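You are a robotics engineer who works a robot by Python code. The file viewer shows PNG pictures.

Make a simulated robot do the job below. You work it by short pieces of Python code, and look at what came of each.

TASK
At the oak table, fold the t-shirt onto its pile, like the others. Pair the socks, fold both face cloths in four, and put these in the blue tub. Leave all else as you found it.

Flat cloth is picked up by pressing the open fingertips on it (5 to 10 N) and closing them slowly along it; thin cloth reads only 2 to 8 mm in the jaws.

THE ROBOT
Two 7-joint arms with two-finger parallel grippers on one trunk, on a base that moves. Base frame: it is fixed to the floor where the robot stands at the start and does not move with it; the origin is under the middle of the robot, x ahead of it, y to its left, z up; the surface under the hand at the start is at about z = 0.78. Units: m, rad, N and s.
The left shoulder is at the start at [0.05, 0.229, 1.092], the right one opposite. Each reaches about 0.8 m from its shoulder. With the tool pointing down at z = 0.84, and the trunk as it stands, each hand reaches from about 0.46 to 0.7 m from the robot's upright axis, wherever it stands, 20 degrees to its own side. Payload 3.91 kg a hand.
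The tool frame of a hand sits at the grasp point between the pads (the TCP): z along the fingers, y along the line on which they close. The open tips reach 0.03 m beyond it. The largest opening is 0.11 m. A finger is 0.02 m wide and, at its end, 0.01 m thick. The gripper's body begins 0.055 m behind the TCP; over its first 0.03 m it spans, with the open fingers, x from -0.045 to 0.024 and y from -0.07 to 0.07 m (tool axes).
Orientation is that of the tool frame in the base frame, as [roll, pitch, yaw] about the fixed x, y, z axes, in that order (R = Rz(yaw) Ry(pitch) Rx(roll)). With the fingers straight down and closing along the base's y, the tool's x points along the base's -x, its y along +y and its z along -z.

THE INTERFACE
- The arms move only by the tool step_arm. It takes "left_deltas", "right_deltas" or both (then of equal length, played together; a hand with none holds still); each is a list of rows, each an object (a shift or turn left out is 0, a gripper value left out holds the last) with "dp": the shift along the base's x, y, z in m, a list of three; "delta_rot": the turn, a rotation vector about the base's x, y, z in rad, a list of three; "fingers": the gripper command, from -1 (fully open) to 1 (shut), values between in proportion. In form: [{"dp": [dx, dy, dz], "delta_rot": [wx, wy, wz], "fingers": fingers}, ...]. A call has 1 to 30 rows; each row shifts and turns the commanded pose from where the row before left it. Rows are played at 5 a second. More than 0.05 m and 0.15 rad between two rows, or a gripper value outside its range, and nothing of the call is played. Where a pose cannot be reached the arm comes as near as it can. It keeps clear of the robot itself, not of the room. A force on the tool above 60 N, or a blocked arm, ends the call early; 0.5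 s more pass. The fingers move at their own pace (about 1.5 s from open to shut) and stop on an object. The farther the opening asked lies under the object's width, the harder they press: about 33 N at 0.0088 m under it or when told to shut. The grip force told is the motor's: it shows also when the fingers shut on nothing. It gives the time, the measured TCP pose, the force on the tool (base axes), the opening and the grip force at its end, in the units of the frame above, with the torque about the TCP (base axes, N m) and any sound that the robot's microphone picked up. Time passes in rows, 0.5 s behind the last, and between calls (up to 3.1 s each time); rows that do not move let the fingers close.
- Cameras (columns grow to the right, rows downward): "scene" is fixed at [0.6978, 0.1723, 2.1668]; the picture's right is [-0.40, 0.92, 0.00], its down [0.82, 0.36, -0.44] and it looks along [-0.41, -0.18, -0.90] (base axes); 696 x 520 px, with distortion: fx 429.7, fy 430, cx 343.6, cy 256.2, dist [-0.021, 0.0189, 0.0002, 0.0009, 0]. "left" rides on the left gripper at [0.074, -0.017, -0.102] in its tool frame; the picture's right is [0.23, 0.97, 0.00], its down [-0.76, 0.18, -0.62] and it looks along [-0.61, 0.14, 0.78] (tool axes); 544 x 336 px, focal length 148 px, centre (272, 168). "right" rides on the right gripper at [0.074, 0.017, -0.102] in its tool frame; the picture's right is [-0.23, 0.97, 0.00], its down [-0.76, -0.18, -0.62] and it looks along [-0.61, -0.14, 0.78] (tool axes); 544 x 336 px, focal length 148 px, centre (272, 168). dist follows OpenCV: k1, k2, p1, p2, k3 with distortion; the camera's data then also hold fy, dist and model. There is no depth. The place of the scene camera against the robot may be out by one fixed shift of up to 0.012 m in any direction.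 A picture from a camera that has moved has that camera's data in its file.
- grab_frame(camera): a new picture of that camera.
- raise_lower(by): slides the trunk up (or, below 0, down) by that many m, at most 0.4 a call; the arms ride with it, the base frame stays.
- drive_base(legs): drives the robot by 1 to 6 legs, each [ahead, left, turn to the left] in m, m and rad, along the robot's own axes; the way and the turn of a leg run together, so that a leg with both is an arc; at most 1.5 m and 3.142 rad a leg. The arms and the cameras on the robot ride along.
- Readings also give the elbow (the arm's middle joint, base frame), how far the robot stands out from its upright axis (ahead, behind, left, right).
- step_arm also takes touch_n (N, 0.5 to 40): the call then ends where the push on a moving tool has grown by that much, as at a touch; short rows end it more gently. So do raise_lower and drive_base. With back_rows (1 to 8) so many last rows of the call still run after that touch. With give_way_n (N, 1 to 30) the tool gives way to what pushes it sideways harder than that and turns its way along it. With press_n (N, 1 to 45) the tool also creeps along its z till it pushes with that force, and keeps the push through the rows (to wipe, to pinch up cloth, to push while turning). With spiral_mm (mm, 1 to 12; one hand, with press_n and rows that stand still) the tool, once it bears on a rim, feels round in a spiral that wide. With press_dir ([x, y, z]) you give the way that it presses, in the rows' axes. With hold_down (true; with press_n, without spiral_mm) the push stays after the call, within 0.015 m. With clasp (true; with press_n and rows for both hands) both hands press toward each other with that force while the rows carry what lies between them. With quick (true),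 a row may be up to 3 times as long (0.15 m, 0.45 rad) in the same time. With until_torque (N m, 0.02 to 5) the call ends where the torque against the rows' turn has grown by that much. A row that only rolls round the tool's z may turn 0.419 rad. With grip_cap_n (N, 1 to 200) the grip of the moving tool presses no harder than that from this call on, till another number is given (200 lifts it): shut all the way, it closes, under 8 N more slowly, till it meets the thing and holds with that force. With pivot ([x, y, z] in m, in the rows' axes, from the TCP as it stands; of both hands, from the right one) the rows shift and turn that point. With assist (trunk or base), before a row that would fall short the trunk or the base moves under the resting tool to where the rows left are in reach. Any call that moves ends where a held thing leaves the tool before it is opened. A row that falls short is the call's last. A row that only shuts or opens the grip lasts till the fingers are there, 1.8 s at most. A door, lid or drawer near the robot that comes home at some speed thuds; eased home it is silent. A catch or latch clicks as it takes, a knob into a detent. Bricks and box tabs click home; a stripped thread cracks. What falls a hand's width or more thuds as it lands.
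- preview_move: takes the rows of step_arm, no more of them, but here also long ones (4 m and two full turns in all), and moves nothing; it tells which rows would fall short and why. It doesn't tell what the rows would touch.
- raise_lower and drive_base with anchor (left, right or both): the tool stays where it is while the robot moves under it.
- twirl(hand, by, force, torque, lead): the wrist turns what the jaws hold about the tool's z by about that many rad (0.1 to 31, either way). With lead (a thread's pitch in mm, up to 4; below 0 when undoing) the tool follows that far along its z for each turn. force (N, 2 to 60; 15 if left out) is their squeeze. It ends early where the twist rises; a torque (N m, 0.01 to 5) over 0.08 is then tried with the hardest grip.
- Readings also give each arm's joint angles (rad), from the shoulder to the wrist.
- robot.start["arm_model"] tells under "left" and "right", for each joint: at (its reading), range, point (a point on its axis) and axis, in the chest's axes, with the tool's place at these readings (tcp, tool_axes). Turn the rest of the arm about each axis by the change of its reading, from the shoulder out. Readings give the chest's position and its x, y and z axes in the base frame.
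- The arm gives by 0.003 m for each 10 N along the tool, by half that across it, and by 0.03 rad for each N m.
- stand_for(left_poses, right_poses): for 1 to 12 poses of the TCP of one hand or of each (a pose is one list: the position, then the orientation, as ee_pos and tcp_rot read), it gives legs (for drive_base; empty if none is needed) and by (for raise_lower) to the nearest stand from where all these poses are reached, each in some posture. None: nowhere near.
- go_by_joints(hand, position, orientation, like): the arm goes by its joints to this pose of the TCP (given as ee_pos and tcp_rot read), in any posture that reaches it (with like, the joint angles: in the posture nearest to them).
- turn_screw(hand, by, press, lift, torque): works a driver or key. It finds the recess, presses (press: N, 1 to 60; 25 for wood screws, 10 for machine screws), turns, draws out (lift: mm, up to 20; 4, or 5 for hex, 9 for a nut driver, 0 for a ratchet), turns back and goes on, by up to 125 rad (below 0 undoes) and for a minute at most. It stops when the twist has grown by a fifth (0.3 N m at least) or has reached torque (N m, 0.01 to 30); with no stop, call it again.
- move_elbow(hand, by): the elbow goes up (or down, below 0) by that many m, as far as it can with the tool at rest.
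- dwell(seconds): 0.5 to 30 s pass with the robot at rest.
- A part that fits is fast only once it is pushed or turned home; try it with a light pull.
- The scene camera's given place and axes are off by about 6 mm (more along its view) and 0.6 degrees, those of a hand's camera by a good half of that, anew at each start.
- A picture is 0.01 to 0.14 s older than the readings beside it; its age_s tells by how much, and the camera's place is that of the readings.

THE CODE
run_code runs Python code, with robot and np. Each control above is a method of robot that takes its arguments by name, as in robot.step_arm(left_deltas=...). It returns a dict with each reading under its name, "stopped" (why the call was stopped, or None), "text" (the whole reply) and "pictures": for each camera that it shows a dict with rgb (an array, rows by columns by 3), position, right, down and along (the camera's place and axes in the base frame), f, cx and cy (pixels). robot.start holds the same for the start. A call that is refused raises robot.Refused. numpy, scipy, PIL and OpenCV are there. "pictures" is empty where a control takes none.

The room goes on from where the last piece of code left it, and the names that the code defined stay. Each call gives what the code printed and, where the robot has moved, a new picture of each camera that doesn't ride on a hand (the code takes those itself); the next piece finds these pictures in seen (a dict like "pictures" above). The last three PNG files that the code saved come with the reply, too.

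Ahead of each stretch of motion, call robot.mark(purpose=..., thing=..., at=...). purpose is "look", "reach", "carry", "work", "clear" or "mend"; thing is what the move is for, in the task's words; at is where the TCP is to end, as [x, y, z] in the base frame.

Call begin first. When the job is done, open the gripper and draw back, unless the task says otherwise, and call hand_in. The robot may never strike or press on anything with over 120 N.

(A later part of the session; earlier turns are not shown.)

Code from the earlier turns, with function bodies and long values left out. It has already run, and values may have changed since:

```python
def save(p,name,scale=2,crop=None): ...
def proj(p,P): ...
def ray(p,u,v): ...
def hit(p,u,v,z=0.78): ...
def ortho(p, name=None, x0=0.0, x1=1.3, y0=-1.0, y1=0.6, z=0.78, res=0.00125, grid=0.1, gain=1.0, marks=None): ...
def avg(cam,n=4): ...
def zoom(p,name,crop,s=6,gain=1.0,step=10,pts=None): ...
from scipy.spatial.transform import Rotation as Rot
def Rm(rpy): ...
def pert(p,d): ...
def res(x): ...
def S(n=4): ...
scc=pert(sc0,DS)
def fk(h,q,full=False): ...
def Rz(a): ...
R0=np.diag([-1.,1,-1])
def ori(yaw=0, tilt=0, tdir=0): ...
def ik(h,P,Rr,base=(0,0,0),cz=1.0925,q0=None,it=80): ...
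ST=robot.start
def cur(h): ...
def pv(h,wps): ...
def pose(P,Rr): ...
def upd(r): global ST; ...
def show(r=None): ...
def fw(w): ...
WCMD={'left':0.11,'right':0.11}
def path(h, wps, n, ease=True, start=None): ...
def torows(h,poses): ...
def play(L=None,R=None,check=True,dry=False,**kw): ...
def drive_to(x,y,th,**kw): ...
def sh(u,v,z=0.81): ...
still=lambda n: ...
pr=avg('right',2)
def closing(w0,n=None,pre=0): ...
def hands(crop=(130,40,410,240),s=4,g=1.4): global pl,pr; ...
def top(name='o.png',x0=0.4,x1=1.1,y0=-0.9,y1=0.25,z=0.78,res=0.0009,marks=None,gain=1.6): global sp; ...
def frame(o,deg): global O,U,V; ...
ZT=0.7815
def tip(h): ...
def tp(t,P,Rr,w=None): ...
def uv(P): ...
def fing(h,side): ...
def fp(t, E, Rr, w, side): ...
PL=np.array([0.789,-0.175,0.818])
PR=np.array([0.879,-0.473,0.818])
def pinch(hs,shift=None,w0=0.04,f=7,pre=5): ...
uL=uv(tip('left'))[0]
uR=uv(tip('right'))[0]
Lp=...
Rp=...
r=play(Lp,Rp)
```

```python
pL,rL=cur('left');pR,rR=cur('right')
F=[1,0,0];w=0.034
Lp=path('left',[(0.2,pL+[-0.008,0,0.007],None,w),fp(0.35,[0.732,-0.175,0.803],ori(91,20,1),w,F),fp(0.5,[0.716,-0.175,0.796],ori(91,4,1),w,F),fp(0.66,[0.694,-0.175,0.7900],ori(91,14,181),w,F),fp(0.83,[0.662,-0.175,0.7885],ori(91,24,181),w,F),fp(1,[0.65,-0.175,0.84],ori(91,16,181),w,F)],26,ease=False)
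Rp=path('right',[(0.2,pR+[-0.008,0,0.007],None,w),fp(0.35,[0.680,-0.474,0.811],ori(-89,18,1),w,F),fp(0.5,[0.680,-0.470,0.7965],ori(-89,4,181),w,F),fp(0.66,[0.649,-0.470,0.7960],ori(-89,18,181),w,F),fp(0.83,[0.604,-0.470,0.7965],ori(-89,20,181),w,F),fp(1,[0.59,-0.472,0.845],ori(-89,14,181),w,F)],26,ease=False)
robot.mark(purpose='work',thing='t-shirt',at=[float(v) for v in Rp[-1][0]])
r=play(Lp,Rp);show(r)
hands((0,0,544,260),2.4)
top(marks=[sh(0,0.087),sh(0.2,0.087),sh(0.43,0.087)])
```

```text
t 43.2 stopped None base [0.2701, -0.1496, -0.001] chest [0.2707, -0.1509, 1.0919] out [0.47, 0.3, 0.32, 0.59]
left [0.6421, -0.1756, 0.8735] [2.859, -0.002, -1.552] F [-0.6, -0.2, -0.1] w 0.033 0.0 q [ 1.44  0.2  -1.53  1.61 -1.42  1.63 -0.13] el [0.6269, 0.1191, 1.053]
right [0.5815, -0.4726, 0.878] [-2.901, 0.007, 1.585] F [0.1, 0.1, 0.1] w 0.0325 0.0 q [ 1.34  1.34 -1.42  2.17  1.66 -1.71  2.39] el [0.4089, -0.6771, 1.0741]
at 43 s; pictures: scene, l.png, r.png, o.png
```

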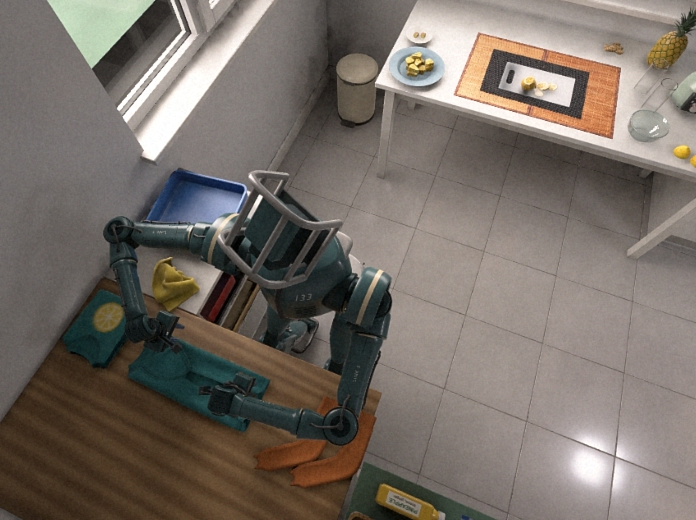

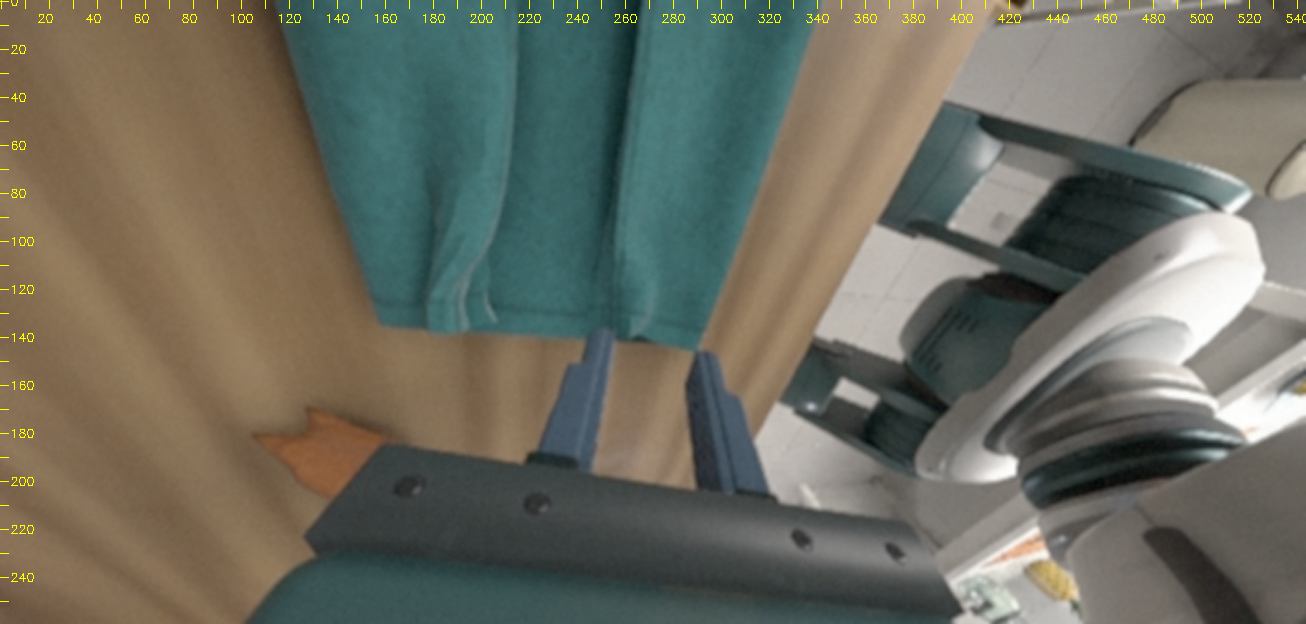

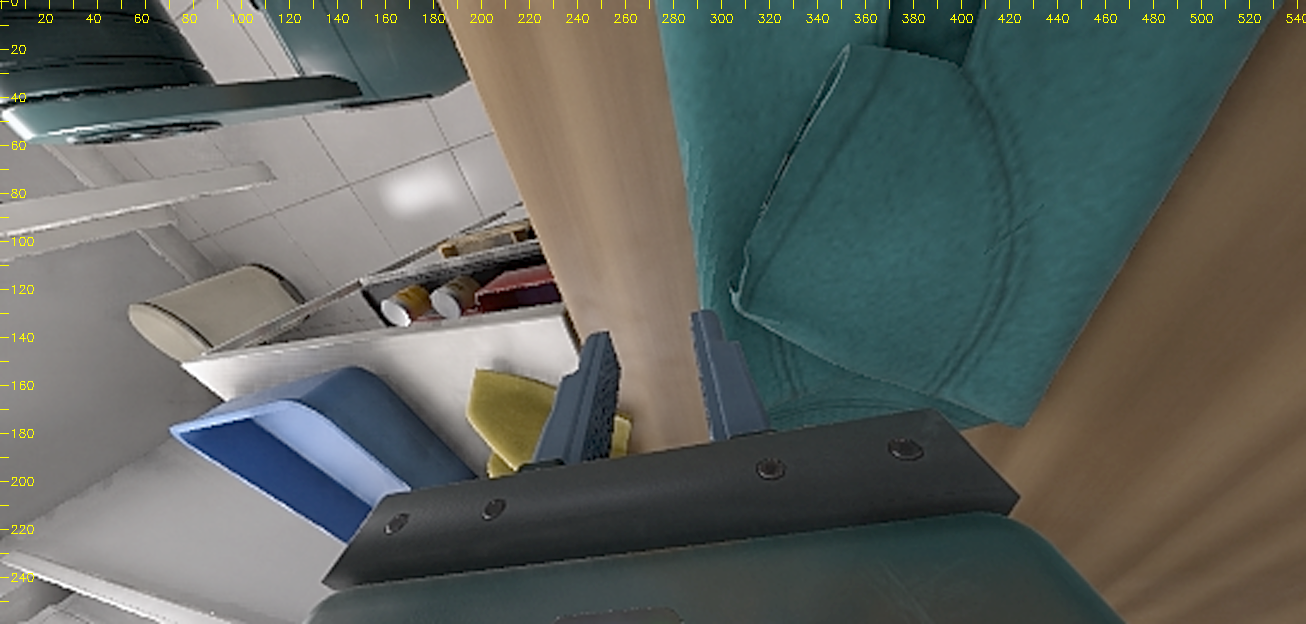

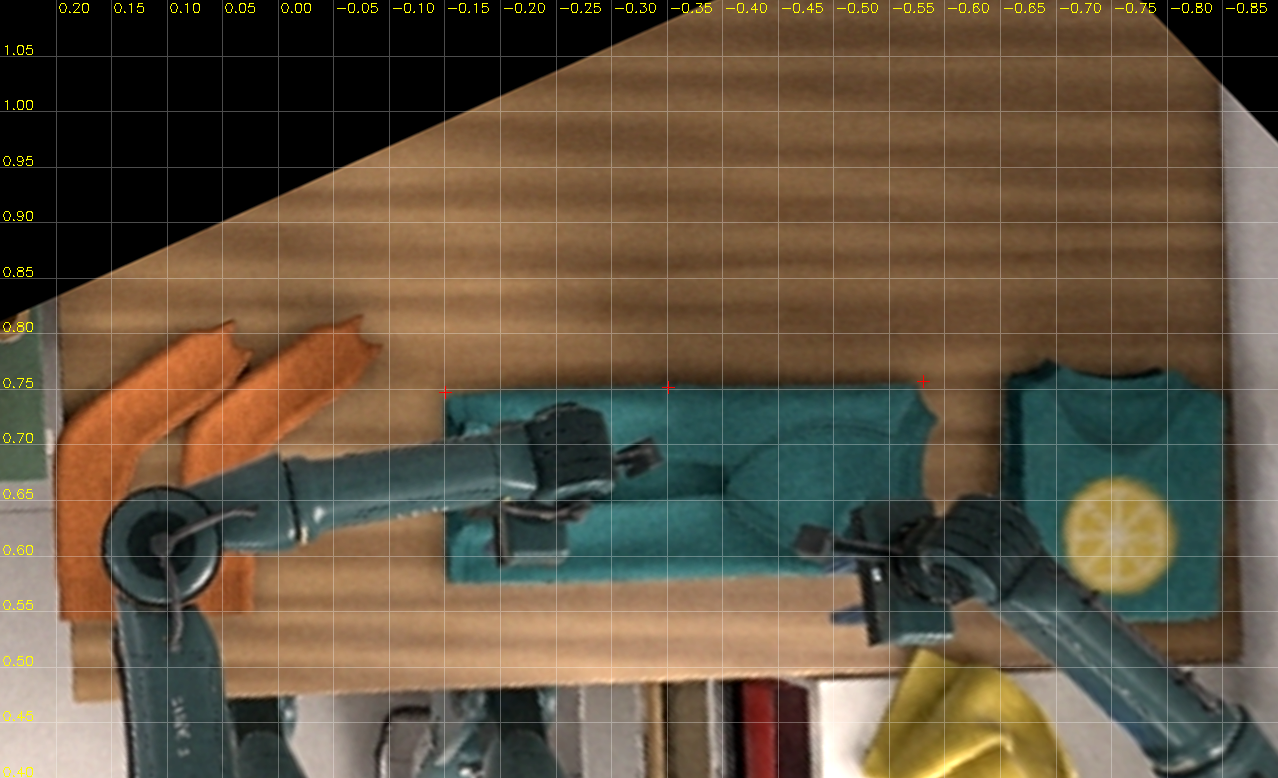

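```python
ortho(pr,'a.png',x0=0.54,x1=0.80,y0=-0.63,y1=-0.33,z=0.792,res=0.0003,gain=1.8,grid=0.02)
for yl,tl in((-0.55,0),(-0.55,15),(-0.53,0),(-0.53,20)):
    r=robot.stand_for(left_poses=[pose([0.725,yl,0.815],ori(180,tl,0)),pose([0.72,-0.2,0.83],ori(180,tl,0))],right_poses=[pose([0.605,yl,0.815],ori(0,tl+20,0)),pose([0.595,-0.2,0.83],ori(0,tl+20,0))]);print(yl,tl,r['text'].replace('\n',' '))
for y in (-0.45,-0.5,-0.55,-0.6,-0.65):
    r=robot.stand_for(left_poses=[pose([0.725,y,0.815],ori(180))]);print(y,r['text'].replace('\n',' '))
```

```text
-0.55 0 legs: None by: None
-0.55 15 legs: None by: None
-0.53 0 legs: None by: None
-0.53 20 legs: None by: None
-0.45 legs: [[-0.075, 0.0, 0.0], [0.0, 0.0, -1.047]] by: 0.0
-0.5 legs: [[0.0, 0.0, -1.571]] by: 0.0
-0.55 legs: [[0.0, 0.0, -1.571]] by: 0.0
-0.6 legs: [[0.0, 0.0, -1.571]] by: 0.0
-0.65 legs: [[0.0, 0.0, -1.571]] by: -0.1
at 43 s; pictures: scene, a.png
```

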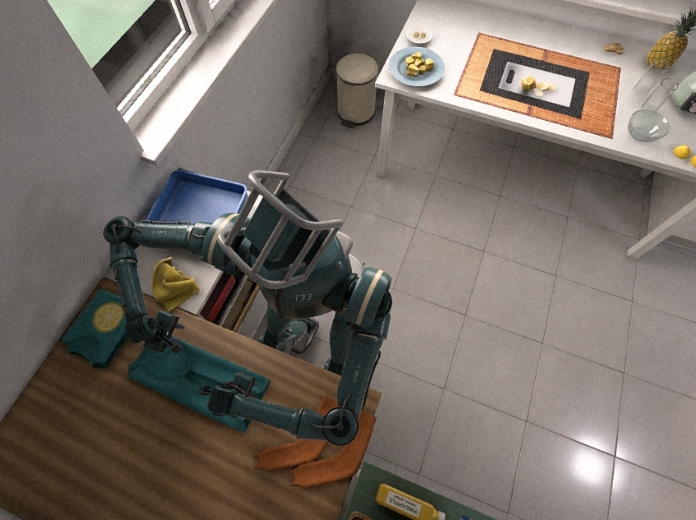

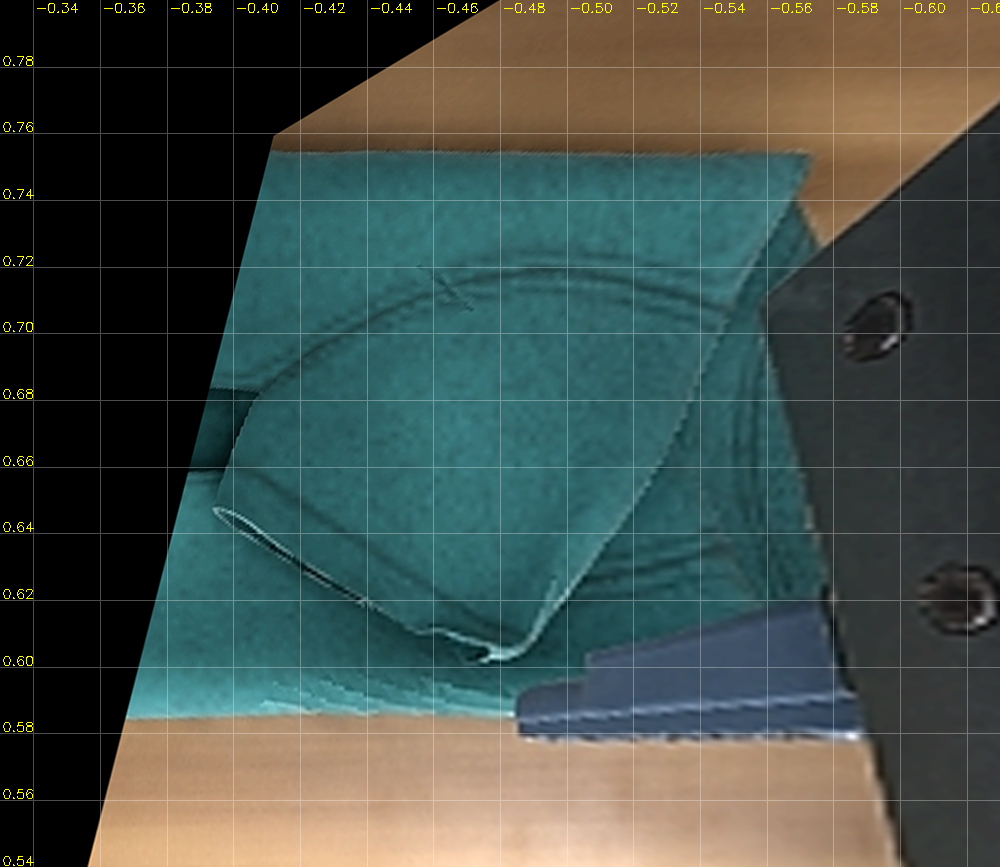

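```python
def Rx(d): return Rot.from_euler('x',d,degrees=True).as_matrix()
def Ry(d): return Rot.from_euler('y',d,degrees=True).as_matrix()
print((Rx(-30)@R0)[:,2])
for hd in(-38,-45):
  B=(0.27,-0.15,np.radians(hd));print('heading',hd)
  qL=ST['left_joint angles'];qR=ST['right_joint angles']
  for h,q in(('left',qL),('right',qR)):
    e,q,el=ik(h,*cur(h),B,q0=q);print(h,'anch',round(e,4),q.round(2),el.round(2))
    for y,z,tl in((-0.537,0.85,0),(-0.537,0.785,0),(-0.372,0.91,15),(-0.229,0.81,30),(-0.15,0.805,-20)):
        Rr=Rx(-tl)@(ori(180) if h=='left' else ori(0,18,0));x=0.733 if h=='left' else 0.607
        P=np.array([x,y,z])-0.03*Rr[:,2]
        e,q,el=ik(h,P,Rr,B,q0=q);print(h,y,round(e,4),q.round(2),el.round(2))
```

```text
[ 0.        -0.5       -0.8660254]
heading -38
left anch 0.0002 [ 1.38  1.13 -1.49  2.24 -1.42  1.49  0.2 ] [0.73 0.12 1.07]
left -0.537 0.0003 [ 1.53 -0.24 -1.57  0.38 -1.6   1.54  1.28] [ 0.63 -0.26  1.08]
left -0.537 0.0013 [ 1.42 -0.35 -1.59  0.13 -1.62  1.43  1.15] [ 0.59 -0.27  1.05]
left -0.372 0.0001 [ 1.54  0.67 -1.43  1.74 -1.62  1.43  1.73] [ 0.76 -0.02  1.09]
left -0.229 0.0001 [ 1.19  1.31 -1.49  2.17 -1.79  0.87  1.53] [0.7  0.17 1.06]
left -0.15 0.0001 [ 1.37  0.95 -1.59  1.97 -1.71  1.79  1.7 ] [0.75 0.07 1.05]
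right anch 0.0001 [ 1.44  0.31 -1.48  1.51  1.55 -1.82  2.1 ] [ 0.36 -0.6   1.05]
right -0.537 0.0001 [ 1.44  0.66 -1.5   1.8   1.32 -1.3   0.49] [ 0.26 -0.66  1.06]
right -0.537 0.0002 [ 1.33  0.64 -1.57  1.75  1.21 -1.19  0.49] [ 0.26 -0.65  1.03]
right -0.372 0.0002 [ 1.58  0.18 -1.52  1.96  1.2  -1.7   1.04] [ 0.39 -0.58  1.1 ]
right -0.229 0.0062 [ 1.23 -0.37 -1.71  1.64  0.8  -1.98  1.18] [ 0.46 -0.42  1.  ]
right -0.15 0.0 [ 0.96 -0.11 -1.43  1.82  0.86 -1.44  1.17] [ 0.4  -0.47  0.92]
heading -45
left anch 0.0001 [ 1.36  1.33 -1.49  2.34 -1.42  1.45  0.21] [0.74 0.12 1.07]
left -0.537 0.0001 [ 1.52  0.08 -1.55  0.79 -1.61  1.55  1.49] [ 0.69 -0.24  1.08]
left -0.537 0.0001 [ 1.42  0.05 -1.59  0.72 -1.65  1.44  1.46] [ 0.68 -0.24  1.05]
left -0.372 0.0001 [ 1.55  0.86 -1.45  1.87 -1.61  1.42  1.79] [ 0.78 -0.02  1.09]
left -0.229 0.0001 [ 1.22  1.52 -1.56  2.26 -1.8   0.8   1.55] [0.71 0.17 1.08]
left -0.15 0.0001 [ 1.33  1.15 -1.58  2.08 -1.71  1.77  1.74] [0.76 0.07 1.06]
right anch 0.0 [ 1.45  0.13 -1.5   1.36  1.54 -1.82  2.01] [ 0.35 -0.58  1.06]
right -0.537 0.0001 [ 1.45  0.48 -1.51  1.67  1.34 -1.29  0.42] [ 0.25 -0.64  1.06]
right -0.537 0.0002 [ 1.34  0.46 -1.58  1.62  1.24 -1.18  0.41] [ 0.25 -0.63  1.03]
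right -0.372 0.0002 [ 1.6   0.05 -1.53  1.86  1.21 -1.65  0.96] [ 0.37 -0.56  1.1 ]
right -0.229 0.0282 [ 1.09 -0.37 -1.67  1.66  0.61 -1.98  1.  ] [ 0.41 -0.43  0.96]
right -0.15 0.0003 [ 0.81 -0.23 -1.36  1.74  0.78 -1.53  0.98] [ 0.36 -0.44  0.89]
at 43 s; pictures: none, as the robot has not moved
```

```python
RR=ori(1,18,1);RL=ori(181)
robot.mark(purpose='reach',thing='t-shirt',at=[0.733,-0.535,0.815])
Lp=path('left',[(1,[0.735,-0.32,0.875],RL,0.046)],14)
Rp=path('right',[tp(1,[0.608,-0.540,0.835],RR,0.046)],14)
r=play(Lp,Rp);show(r)
r=upd(robot.drive_base(legs=[[0,0,float(np.radians(-43))]],anchor='both'));show(r)
hands((0,0,544,260),2.4)
```

```text
Traceback (most recent call last):
  File "code28", line 6, in <module>
    r=play(Lp,Rp);show(r)
  File "code11", line 45, in play
    r=upd(robot.step_arm(**a,**kw));WCMD.update(wl)
          ~~~~~~~~~~~~~~^^^^^^^^^^
Refused: row 6 steps farther than a row can; nothing moved
at 43 s; pictures: scene
```

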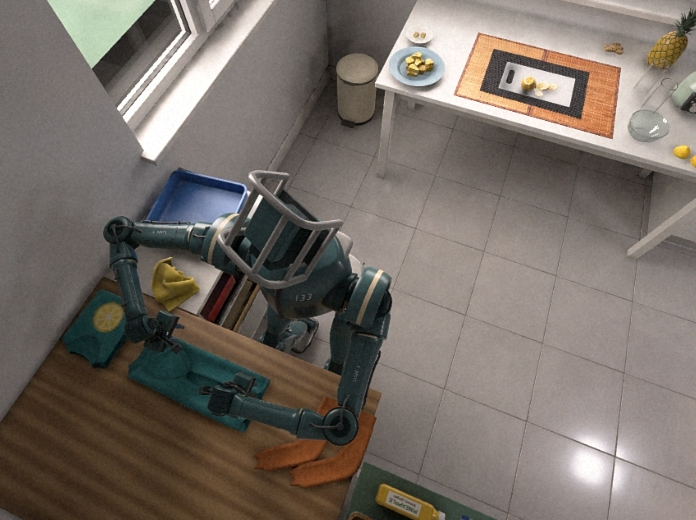

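```python
Lp=path('left',[(1,[0.735,-0.32,0.875],RL,0.046)],17)
Rp=path('right',[tp(1,[0.608,-0.540,0.835],RR,0.046)],17)
r=play(Lp,Rp);show(r)
r=upd(robot.drive_base(legs=[[0,0,float(np.radians(-43))]],anchor='both'));show(r)
hands((0,0,544,260),2.4)
```

```text
t 47.0 stopped None base [0.2701, -0.1496, -0.001] chest [0.2709, -0.1508, 1.0913] out [0.56, 0.3, 0.3, 0.6]
left [0.7343, -0.3198, 0.8747] [-3.138, 0.005, 0.016] F [-0.4, 0.1, -0.1] w 0.0459 0.1 q [ 1.53 -0.36 -1.62  0.82 -1.57  1.52  1.2 ] el [0.604, -0.0501, 1.0788]
right [0.5989, -0.5406, 0.863] [-3.136, 0.309, -3.121] F [0.3, -0.3, 0.2] w 0.0466 0.1 q [ 1.32  1.75 -1.53  2.33  1.27 -1.13  0.63] el [0.285, -0.688, 1.1009]
t 56.1 stopped None base [0.2757, -0.1509, -0.748] chest [0.2709, -0.151, 1.0891] out [0.55, 0.3, 0.5, 0.43]
left [0.7348, -0.3188, 0.8753] [-3.142, 0.005, 0.012] F [-0.2, 0.3, 0.1] w 0.0459 0.0 q [ 1.57  0.8  -1.65  1.82 -1.58  1.5   1.78] el [0.7741, -0.0219, 1.0879]
right [0.5997, -0.5398, 0.8633] [-3.14, 0.312, -3.121] F [-0.1, -0.2, 0.1] w 0.0466 0.1 q [ 1.41  0.53 -1.5   1.69  1.31 -1.28  0.4 ] el [0.2581, -0.641, 1.046]
at 56 s; pictures: scene, l.png, r.png
```

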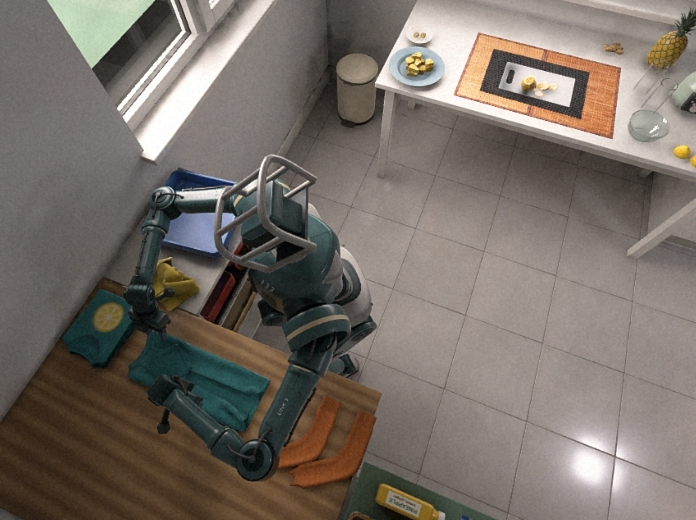

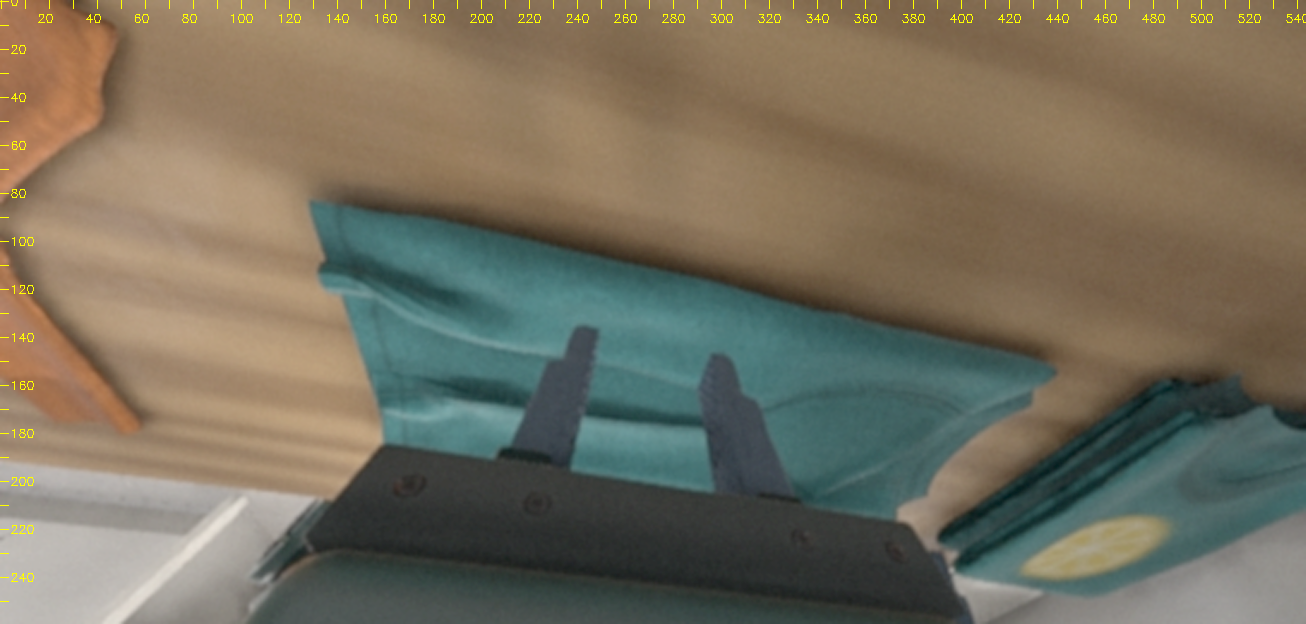

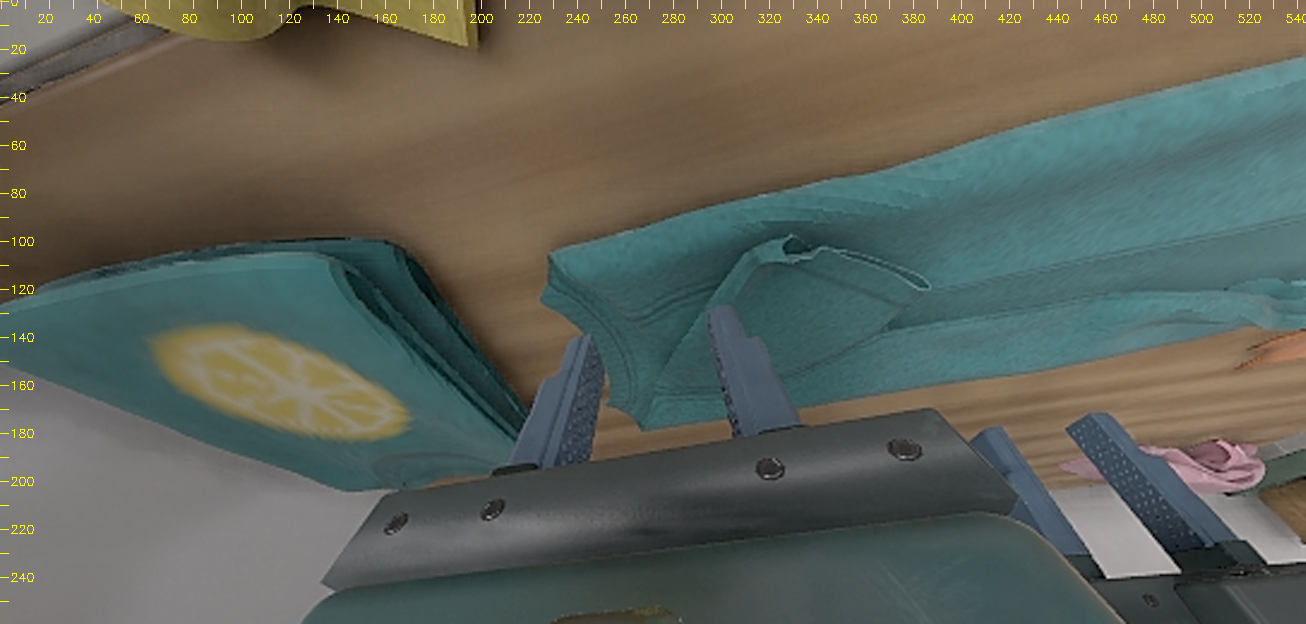

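```python
def tri(*obs):
    A=np.zeros((3,3));b=np.zeros(3)
    for p,(u,v) in obs:
        d=ray(p,u,v);M=np.eye(3)-np.outer(d,d);A+=M;b+=M@p['position']
    X=np.linalg.solve(A,b);return X.round(4),[round(float(np.linalg.norm(np.cross(X-p['position'],ray(p,*q)))),4) for p,q in obs]
print(tri((scc,(108,316.5)),(pr,(123.5,160.5))))
PILE_R=pr
ortho(pr,'a.png',x0=0.52,x1=0.80,y0=-0.66,y1=-0.33,z=0.793,res=0.0003,gain=1.8,grid=0.02,marks=[[0.606,-0.542],[0.733,-0.535]])
Lp=path('left',[tp(0.7,[0.734,-0.525,0.83],RL),tp(1,[0.734,-0.533,0.803],RL)],10)
Rp=path('right',[tp(0.7,[0.607,-0.541,0.82],RR),tp(1,[0.606,-0.541,0.805],RR)],10)
r=play(Lp,Rp);show(r)
hands((150,60,400,220),4.5)
```

```text
(array([ 0.6174, -0.741 ,  0.805 ]), [0.0025, 0.0025])
t 58.4 stopped None base [0.2757, -0.1509, -0.748] chest [0.2709, -0.1512, 1.0891] out [0.66, 0.3, 0.3, 0.43]
left [0.734, -0.5332, 0.8325] [-3.138, -0.002, 0.021] F [0.0, 0.4, 0.1] w 0.0459 0.0 q [ 1.48  0.01 -1.64  0.7  -1.58  1.46  1.47] el [0.6771, -0.2411, 1.0581]
right [0.5971, -0.5411, 0.8334] [-3.14, 0.312, -3.121] F [0.1, 0.0, 0.5] w 0.0466 0.0 q [ 1.36  0.53 -1.53  1.68  1.26 -1.24  0.4 ] el [0.2552, -0.6398, 1.031]
at 58 s; pictures: scene, a.png, l.png, r.png
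```

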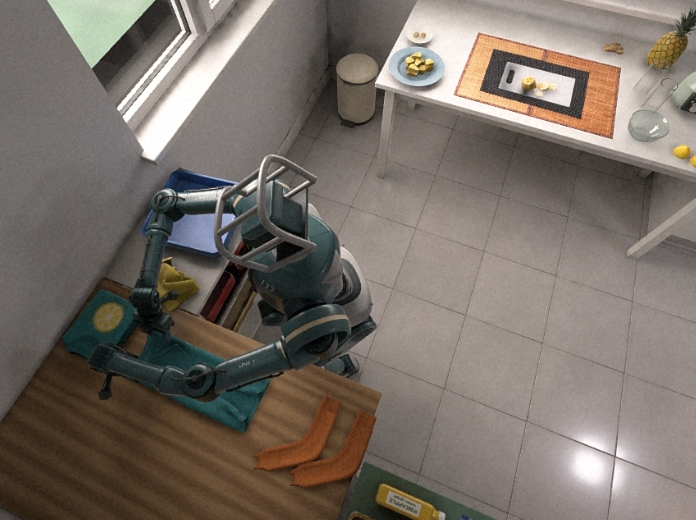

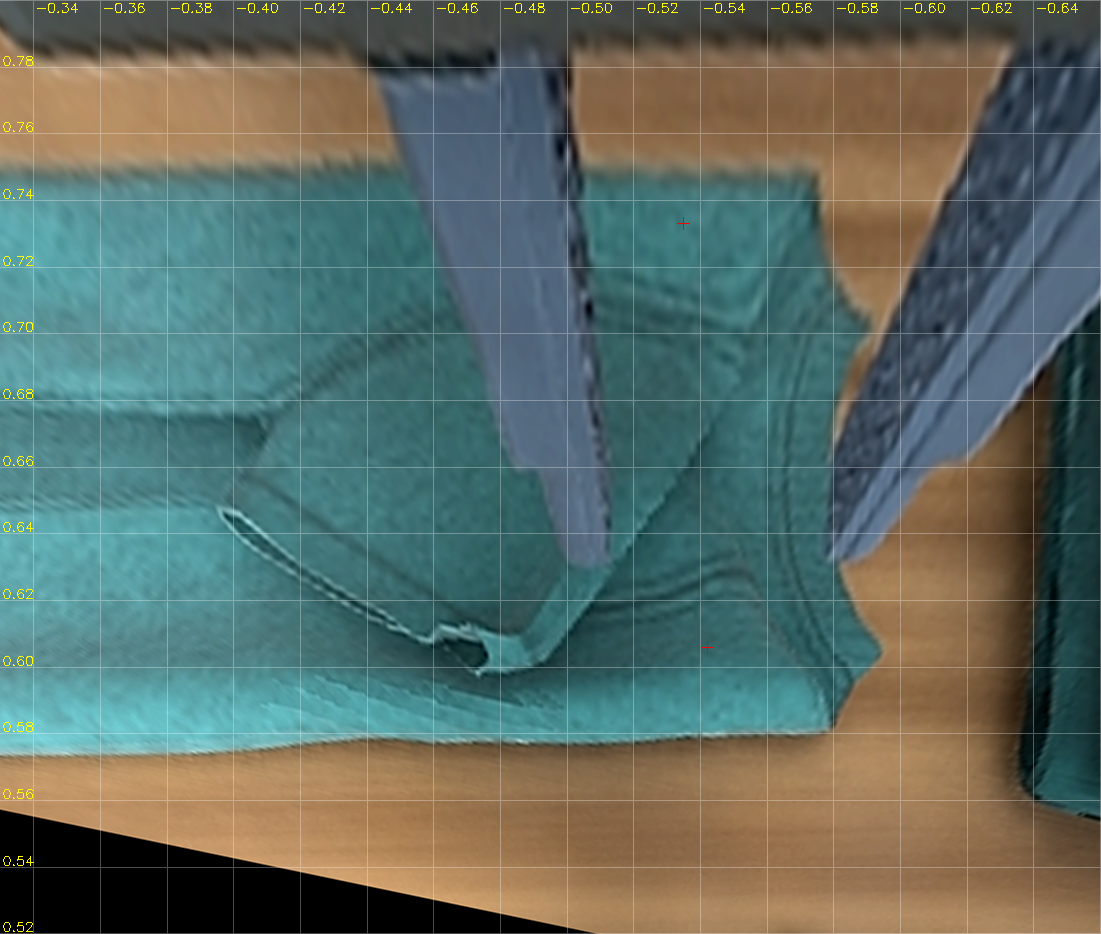

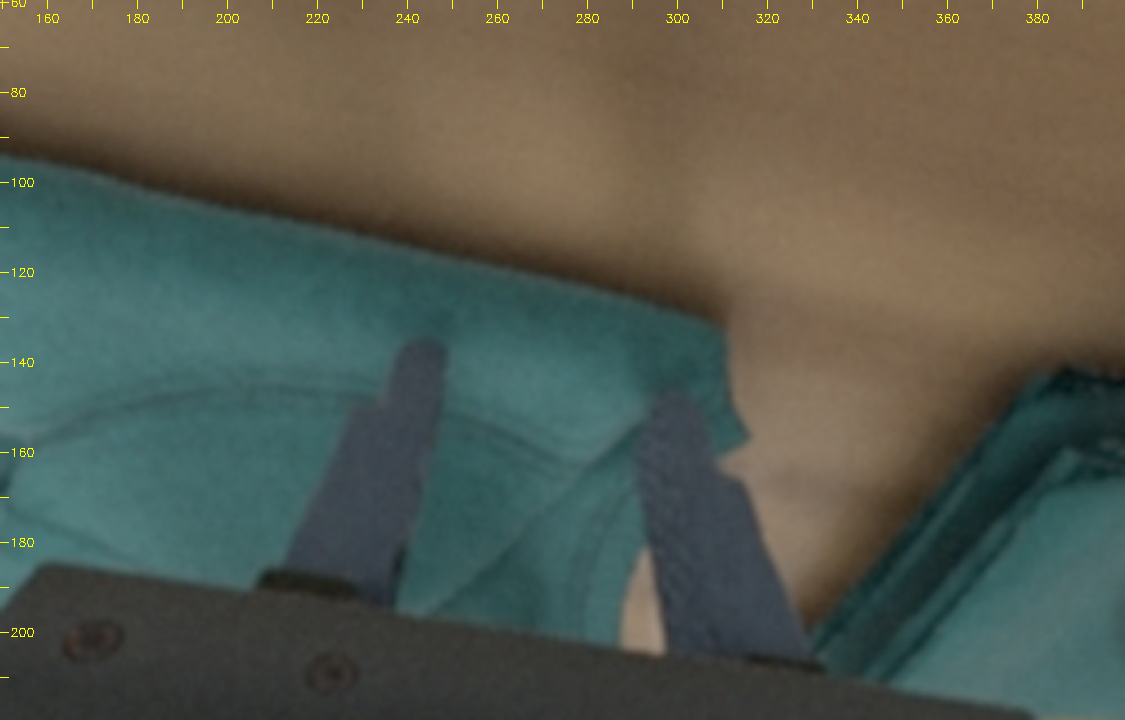

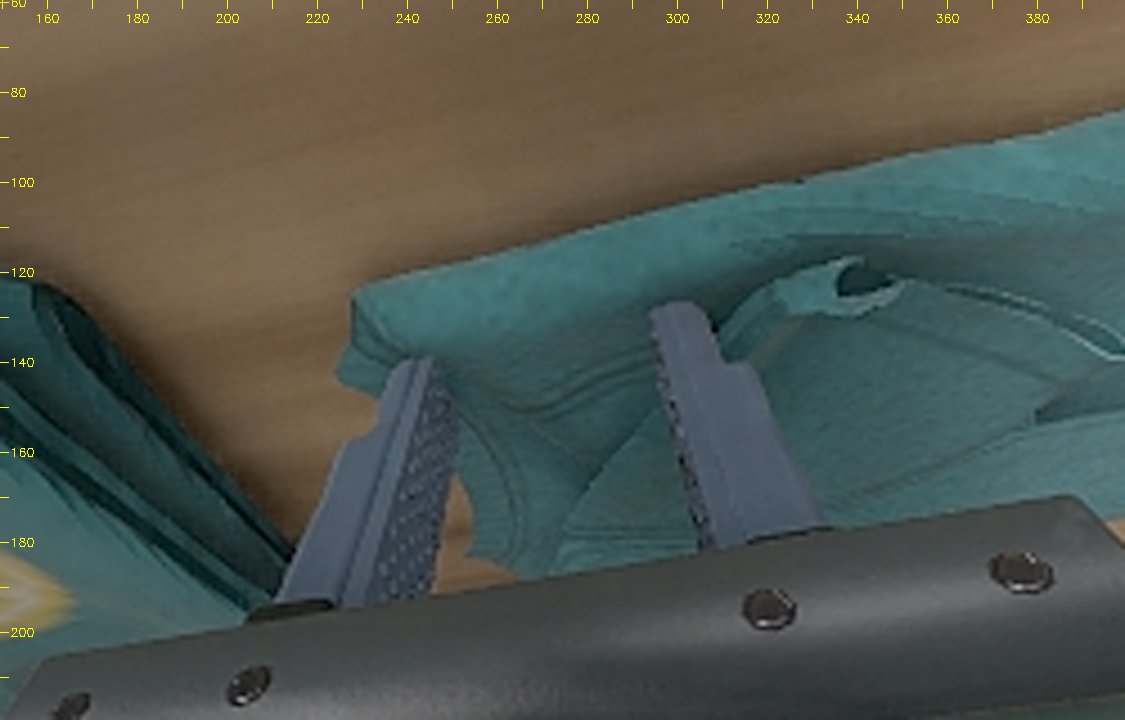

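```python
def pinch(hs,shift=None,w0=0.04,f=7,pre=4,down=None):
    a={}
    for h in hs:
        w_=w0 if not isinstance(w0,dict) else w0[h]
        rows=closing(w_,n=max(4,int(round((w0 if not isinstance(w0,dict) else max(w0.values()))/0.0065))),pre=pre);n=len(rows)-pre-1
        if shift is not None:
            s_=np.array(shift[h] if isinstance(shift,dict) else shift,float)
            for row in rows[pre:pre+n]: row['dp']=[float(v) for v in s_/n]
        if down is not None:
            d_=np.array(down[h] if isinstance(down,dict) else down,float)
            rows=[{'dp':[float(v) for v in d_/2]} for _ in range(2)]+rows
        a[h+'_deltas']=rows
    r=upd(robot.step_arm(**a,press_n=f))
    for h in hs: WCMD[h]=0
    if r['stopped']: print('STOPPED',r['stopped'])
    return r
robot.mark(purpose='work',thing='t-shirt',at=[0.733,-0.513,0.815])
r=pinch(['left','right'],shift=[0,0.02,0],w0=0.046,f=8,down={'left':[-0.001,0,-0.010],'right':[-0.005,0,-0.010]});show(r)
hands((100,40,440,230),3.6)
print(tip('left'),tip('right'))
```

```text
t 61.6 stopped None base [0.2757, -0.1509, -0.748] chest [0.27, -0.1506, 1.0892] out [0.65, 0.3, 0.3, 0.42]
left [0.7316, -0.5142, 0.8153] [3.137, -0.004, 0.016] F [-0.9, -1.9, 6.8] w 0.0083 7.4 q [ 1.45  0.1  -1.65  0.87 -1.6   1.42  1.54] el [0.6973, -0.2179, 1.05]
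right [0.5967, -0.5226, 0.8157] [-3.136, 0.323, -3.123] F [0.1, -2.9, 8.6] w 0.0088 9.3 q [ 1.32  0.51 -1.54  1.7   1.19 -1.22  0.46] el [0.2589, -0.6361, 1.019]
[ 0.73172219 -0.51433584  0.78530056] [ 0.60622371 -0.52259072  0.78725182]
at 62 s; pictures: scene, l.png, r.png
```

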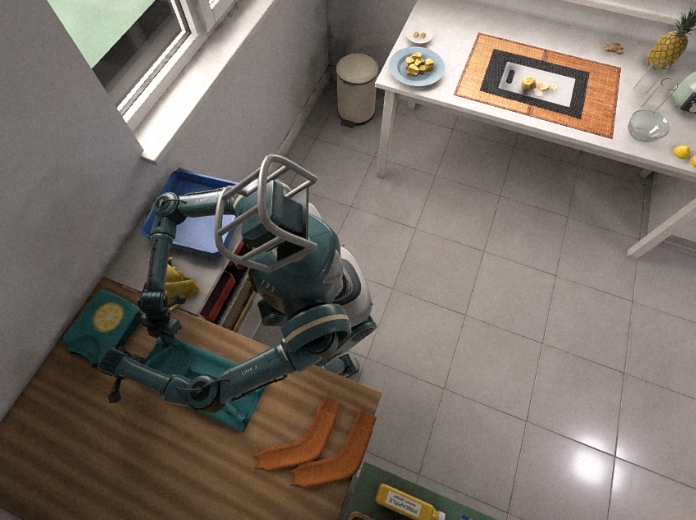

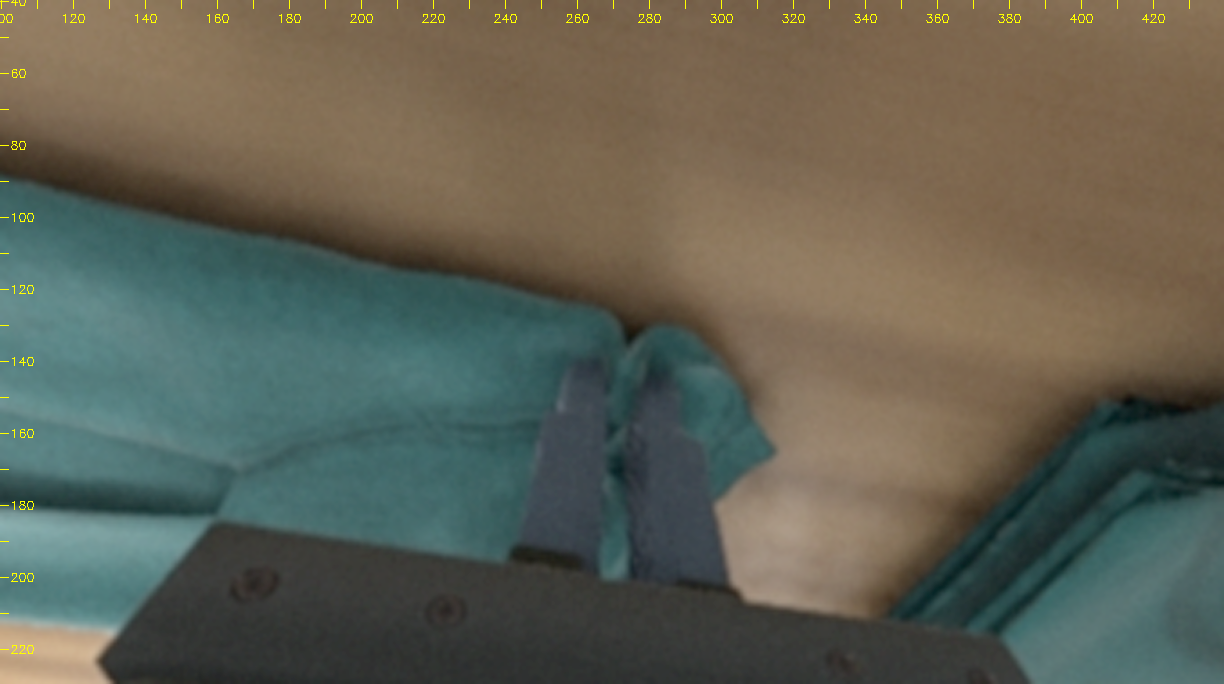

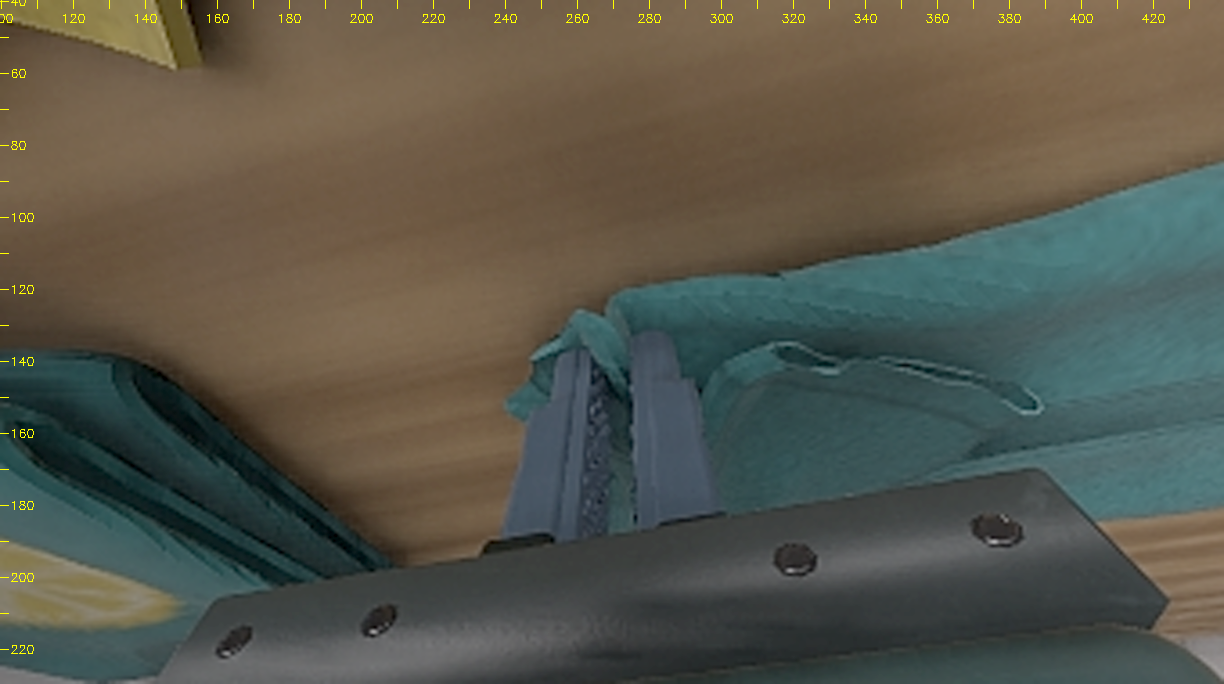

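```python
frame((0.6625,-0.151),1.1)
print(uv(tip('left')),uv(tip('right')))
vL=uv(tip('left'))[1];vR=uv(tip('right'))[1]
Lp=path('left',[tp(0.15,sh(0.356,vL,ZT+0.028),RL),tp(0.55,sh(0.298,vL,ZT+0.088),Rx(-6)@RL),tp(1,sh(0.228,vL,ZT+0.130),Rx(-14)@RL)],11)
Rp=path('right',[tp(0.15,sh(0.362,vR,ZT+0.029),RR),tp(0.55,sh(0.302,vR,ZT+0.091),Rx(-6)@RR),tp(1,sh(0.228,vR,ZT+0.136),Rx(-14)@RR)],11)
robot.mark(purpose='work',thing='t-shirt',at=[float(v) for v in Lp[-1][0]])
r=play(Lp,Rp);show(r)
hands((0,0,544,260),2.4)
sp=S(3);zoom(sp,'o.png',(90,290,300,460),5,1.6)
```

```text
(np.float64(0.3646), np.float64(0.0622), np.float64(0.7853)) (np.float64(0.3704), np.float64(-0.0634), np.float64(0.7873))
t 64.5 stopped None base [0.2757, -0.1509, -0.748] chest [0.2709, -0.1511, 1.0854] out [0.53, 0.3, 0.49, 0.3]
left [0.7298, -0.3691, 0.9358] [2.901, 0.005, 0.018] F [-0.6, 0.4, -0.1] w 0.0077 5.9 q [ 1.61  0.78 -1.51  1.81 -1.57  1.41  1.8 ] el [0.7739, -0.0271, 1.0961]
right [0.5941, -0.3723, 0.9408] [-2.896, 0.29, -3.052] F [0.9, -0.4, -0.1] w 0.008 8.4 q [ 1.61  0.12 -1.5   1.9   1.25 -1.66  0.95] el [0.366, -0.5769, 1.098]
at 65 s; pictures: scene, l.png, r.png, o.png
```

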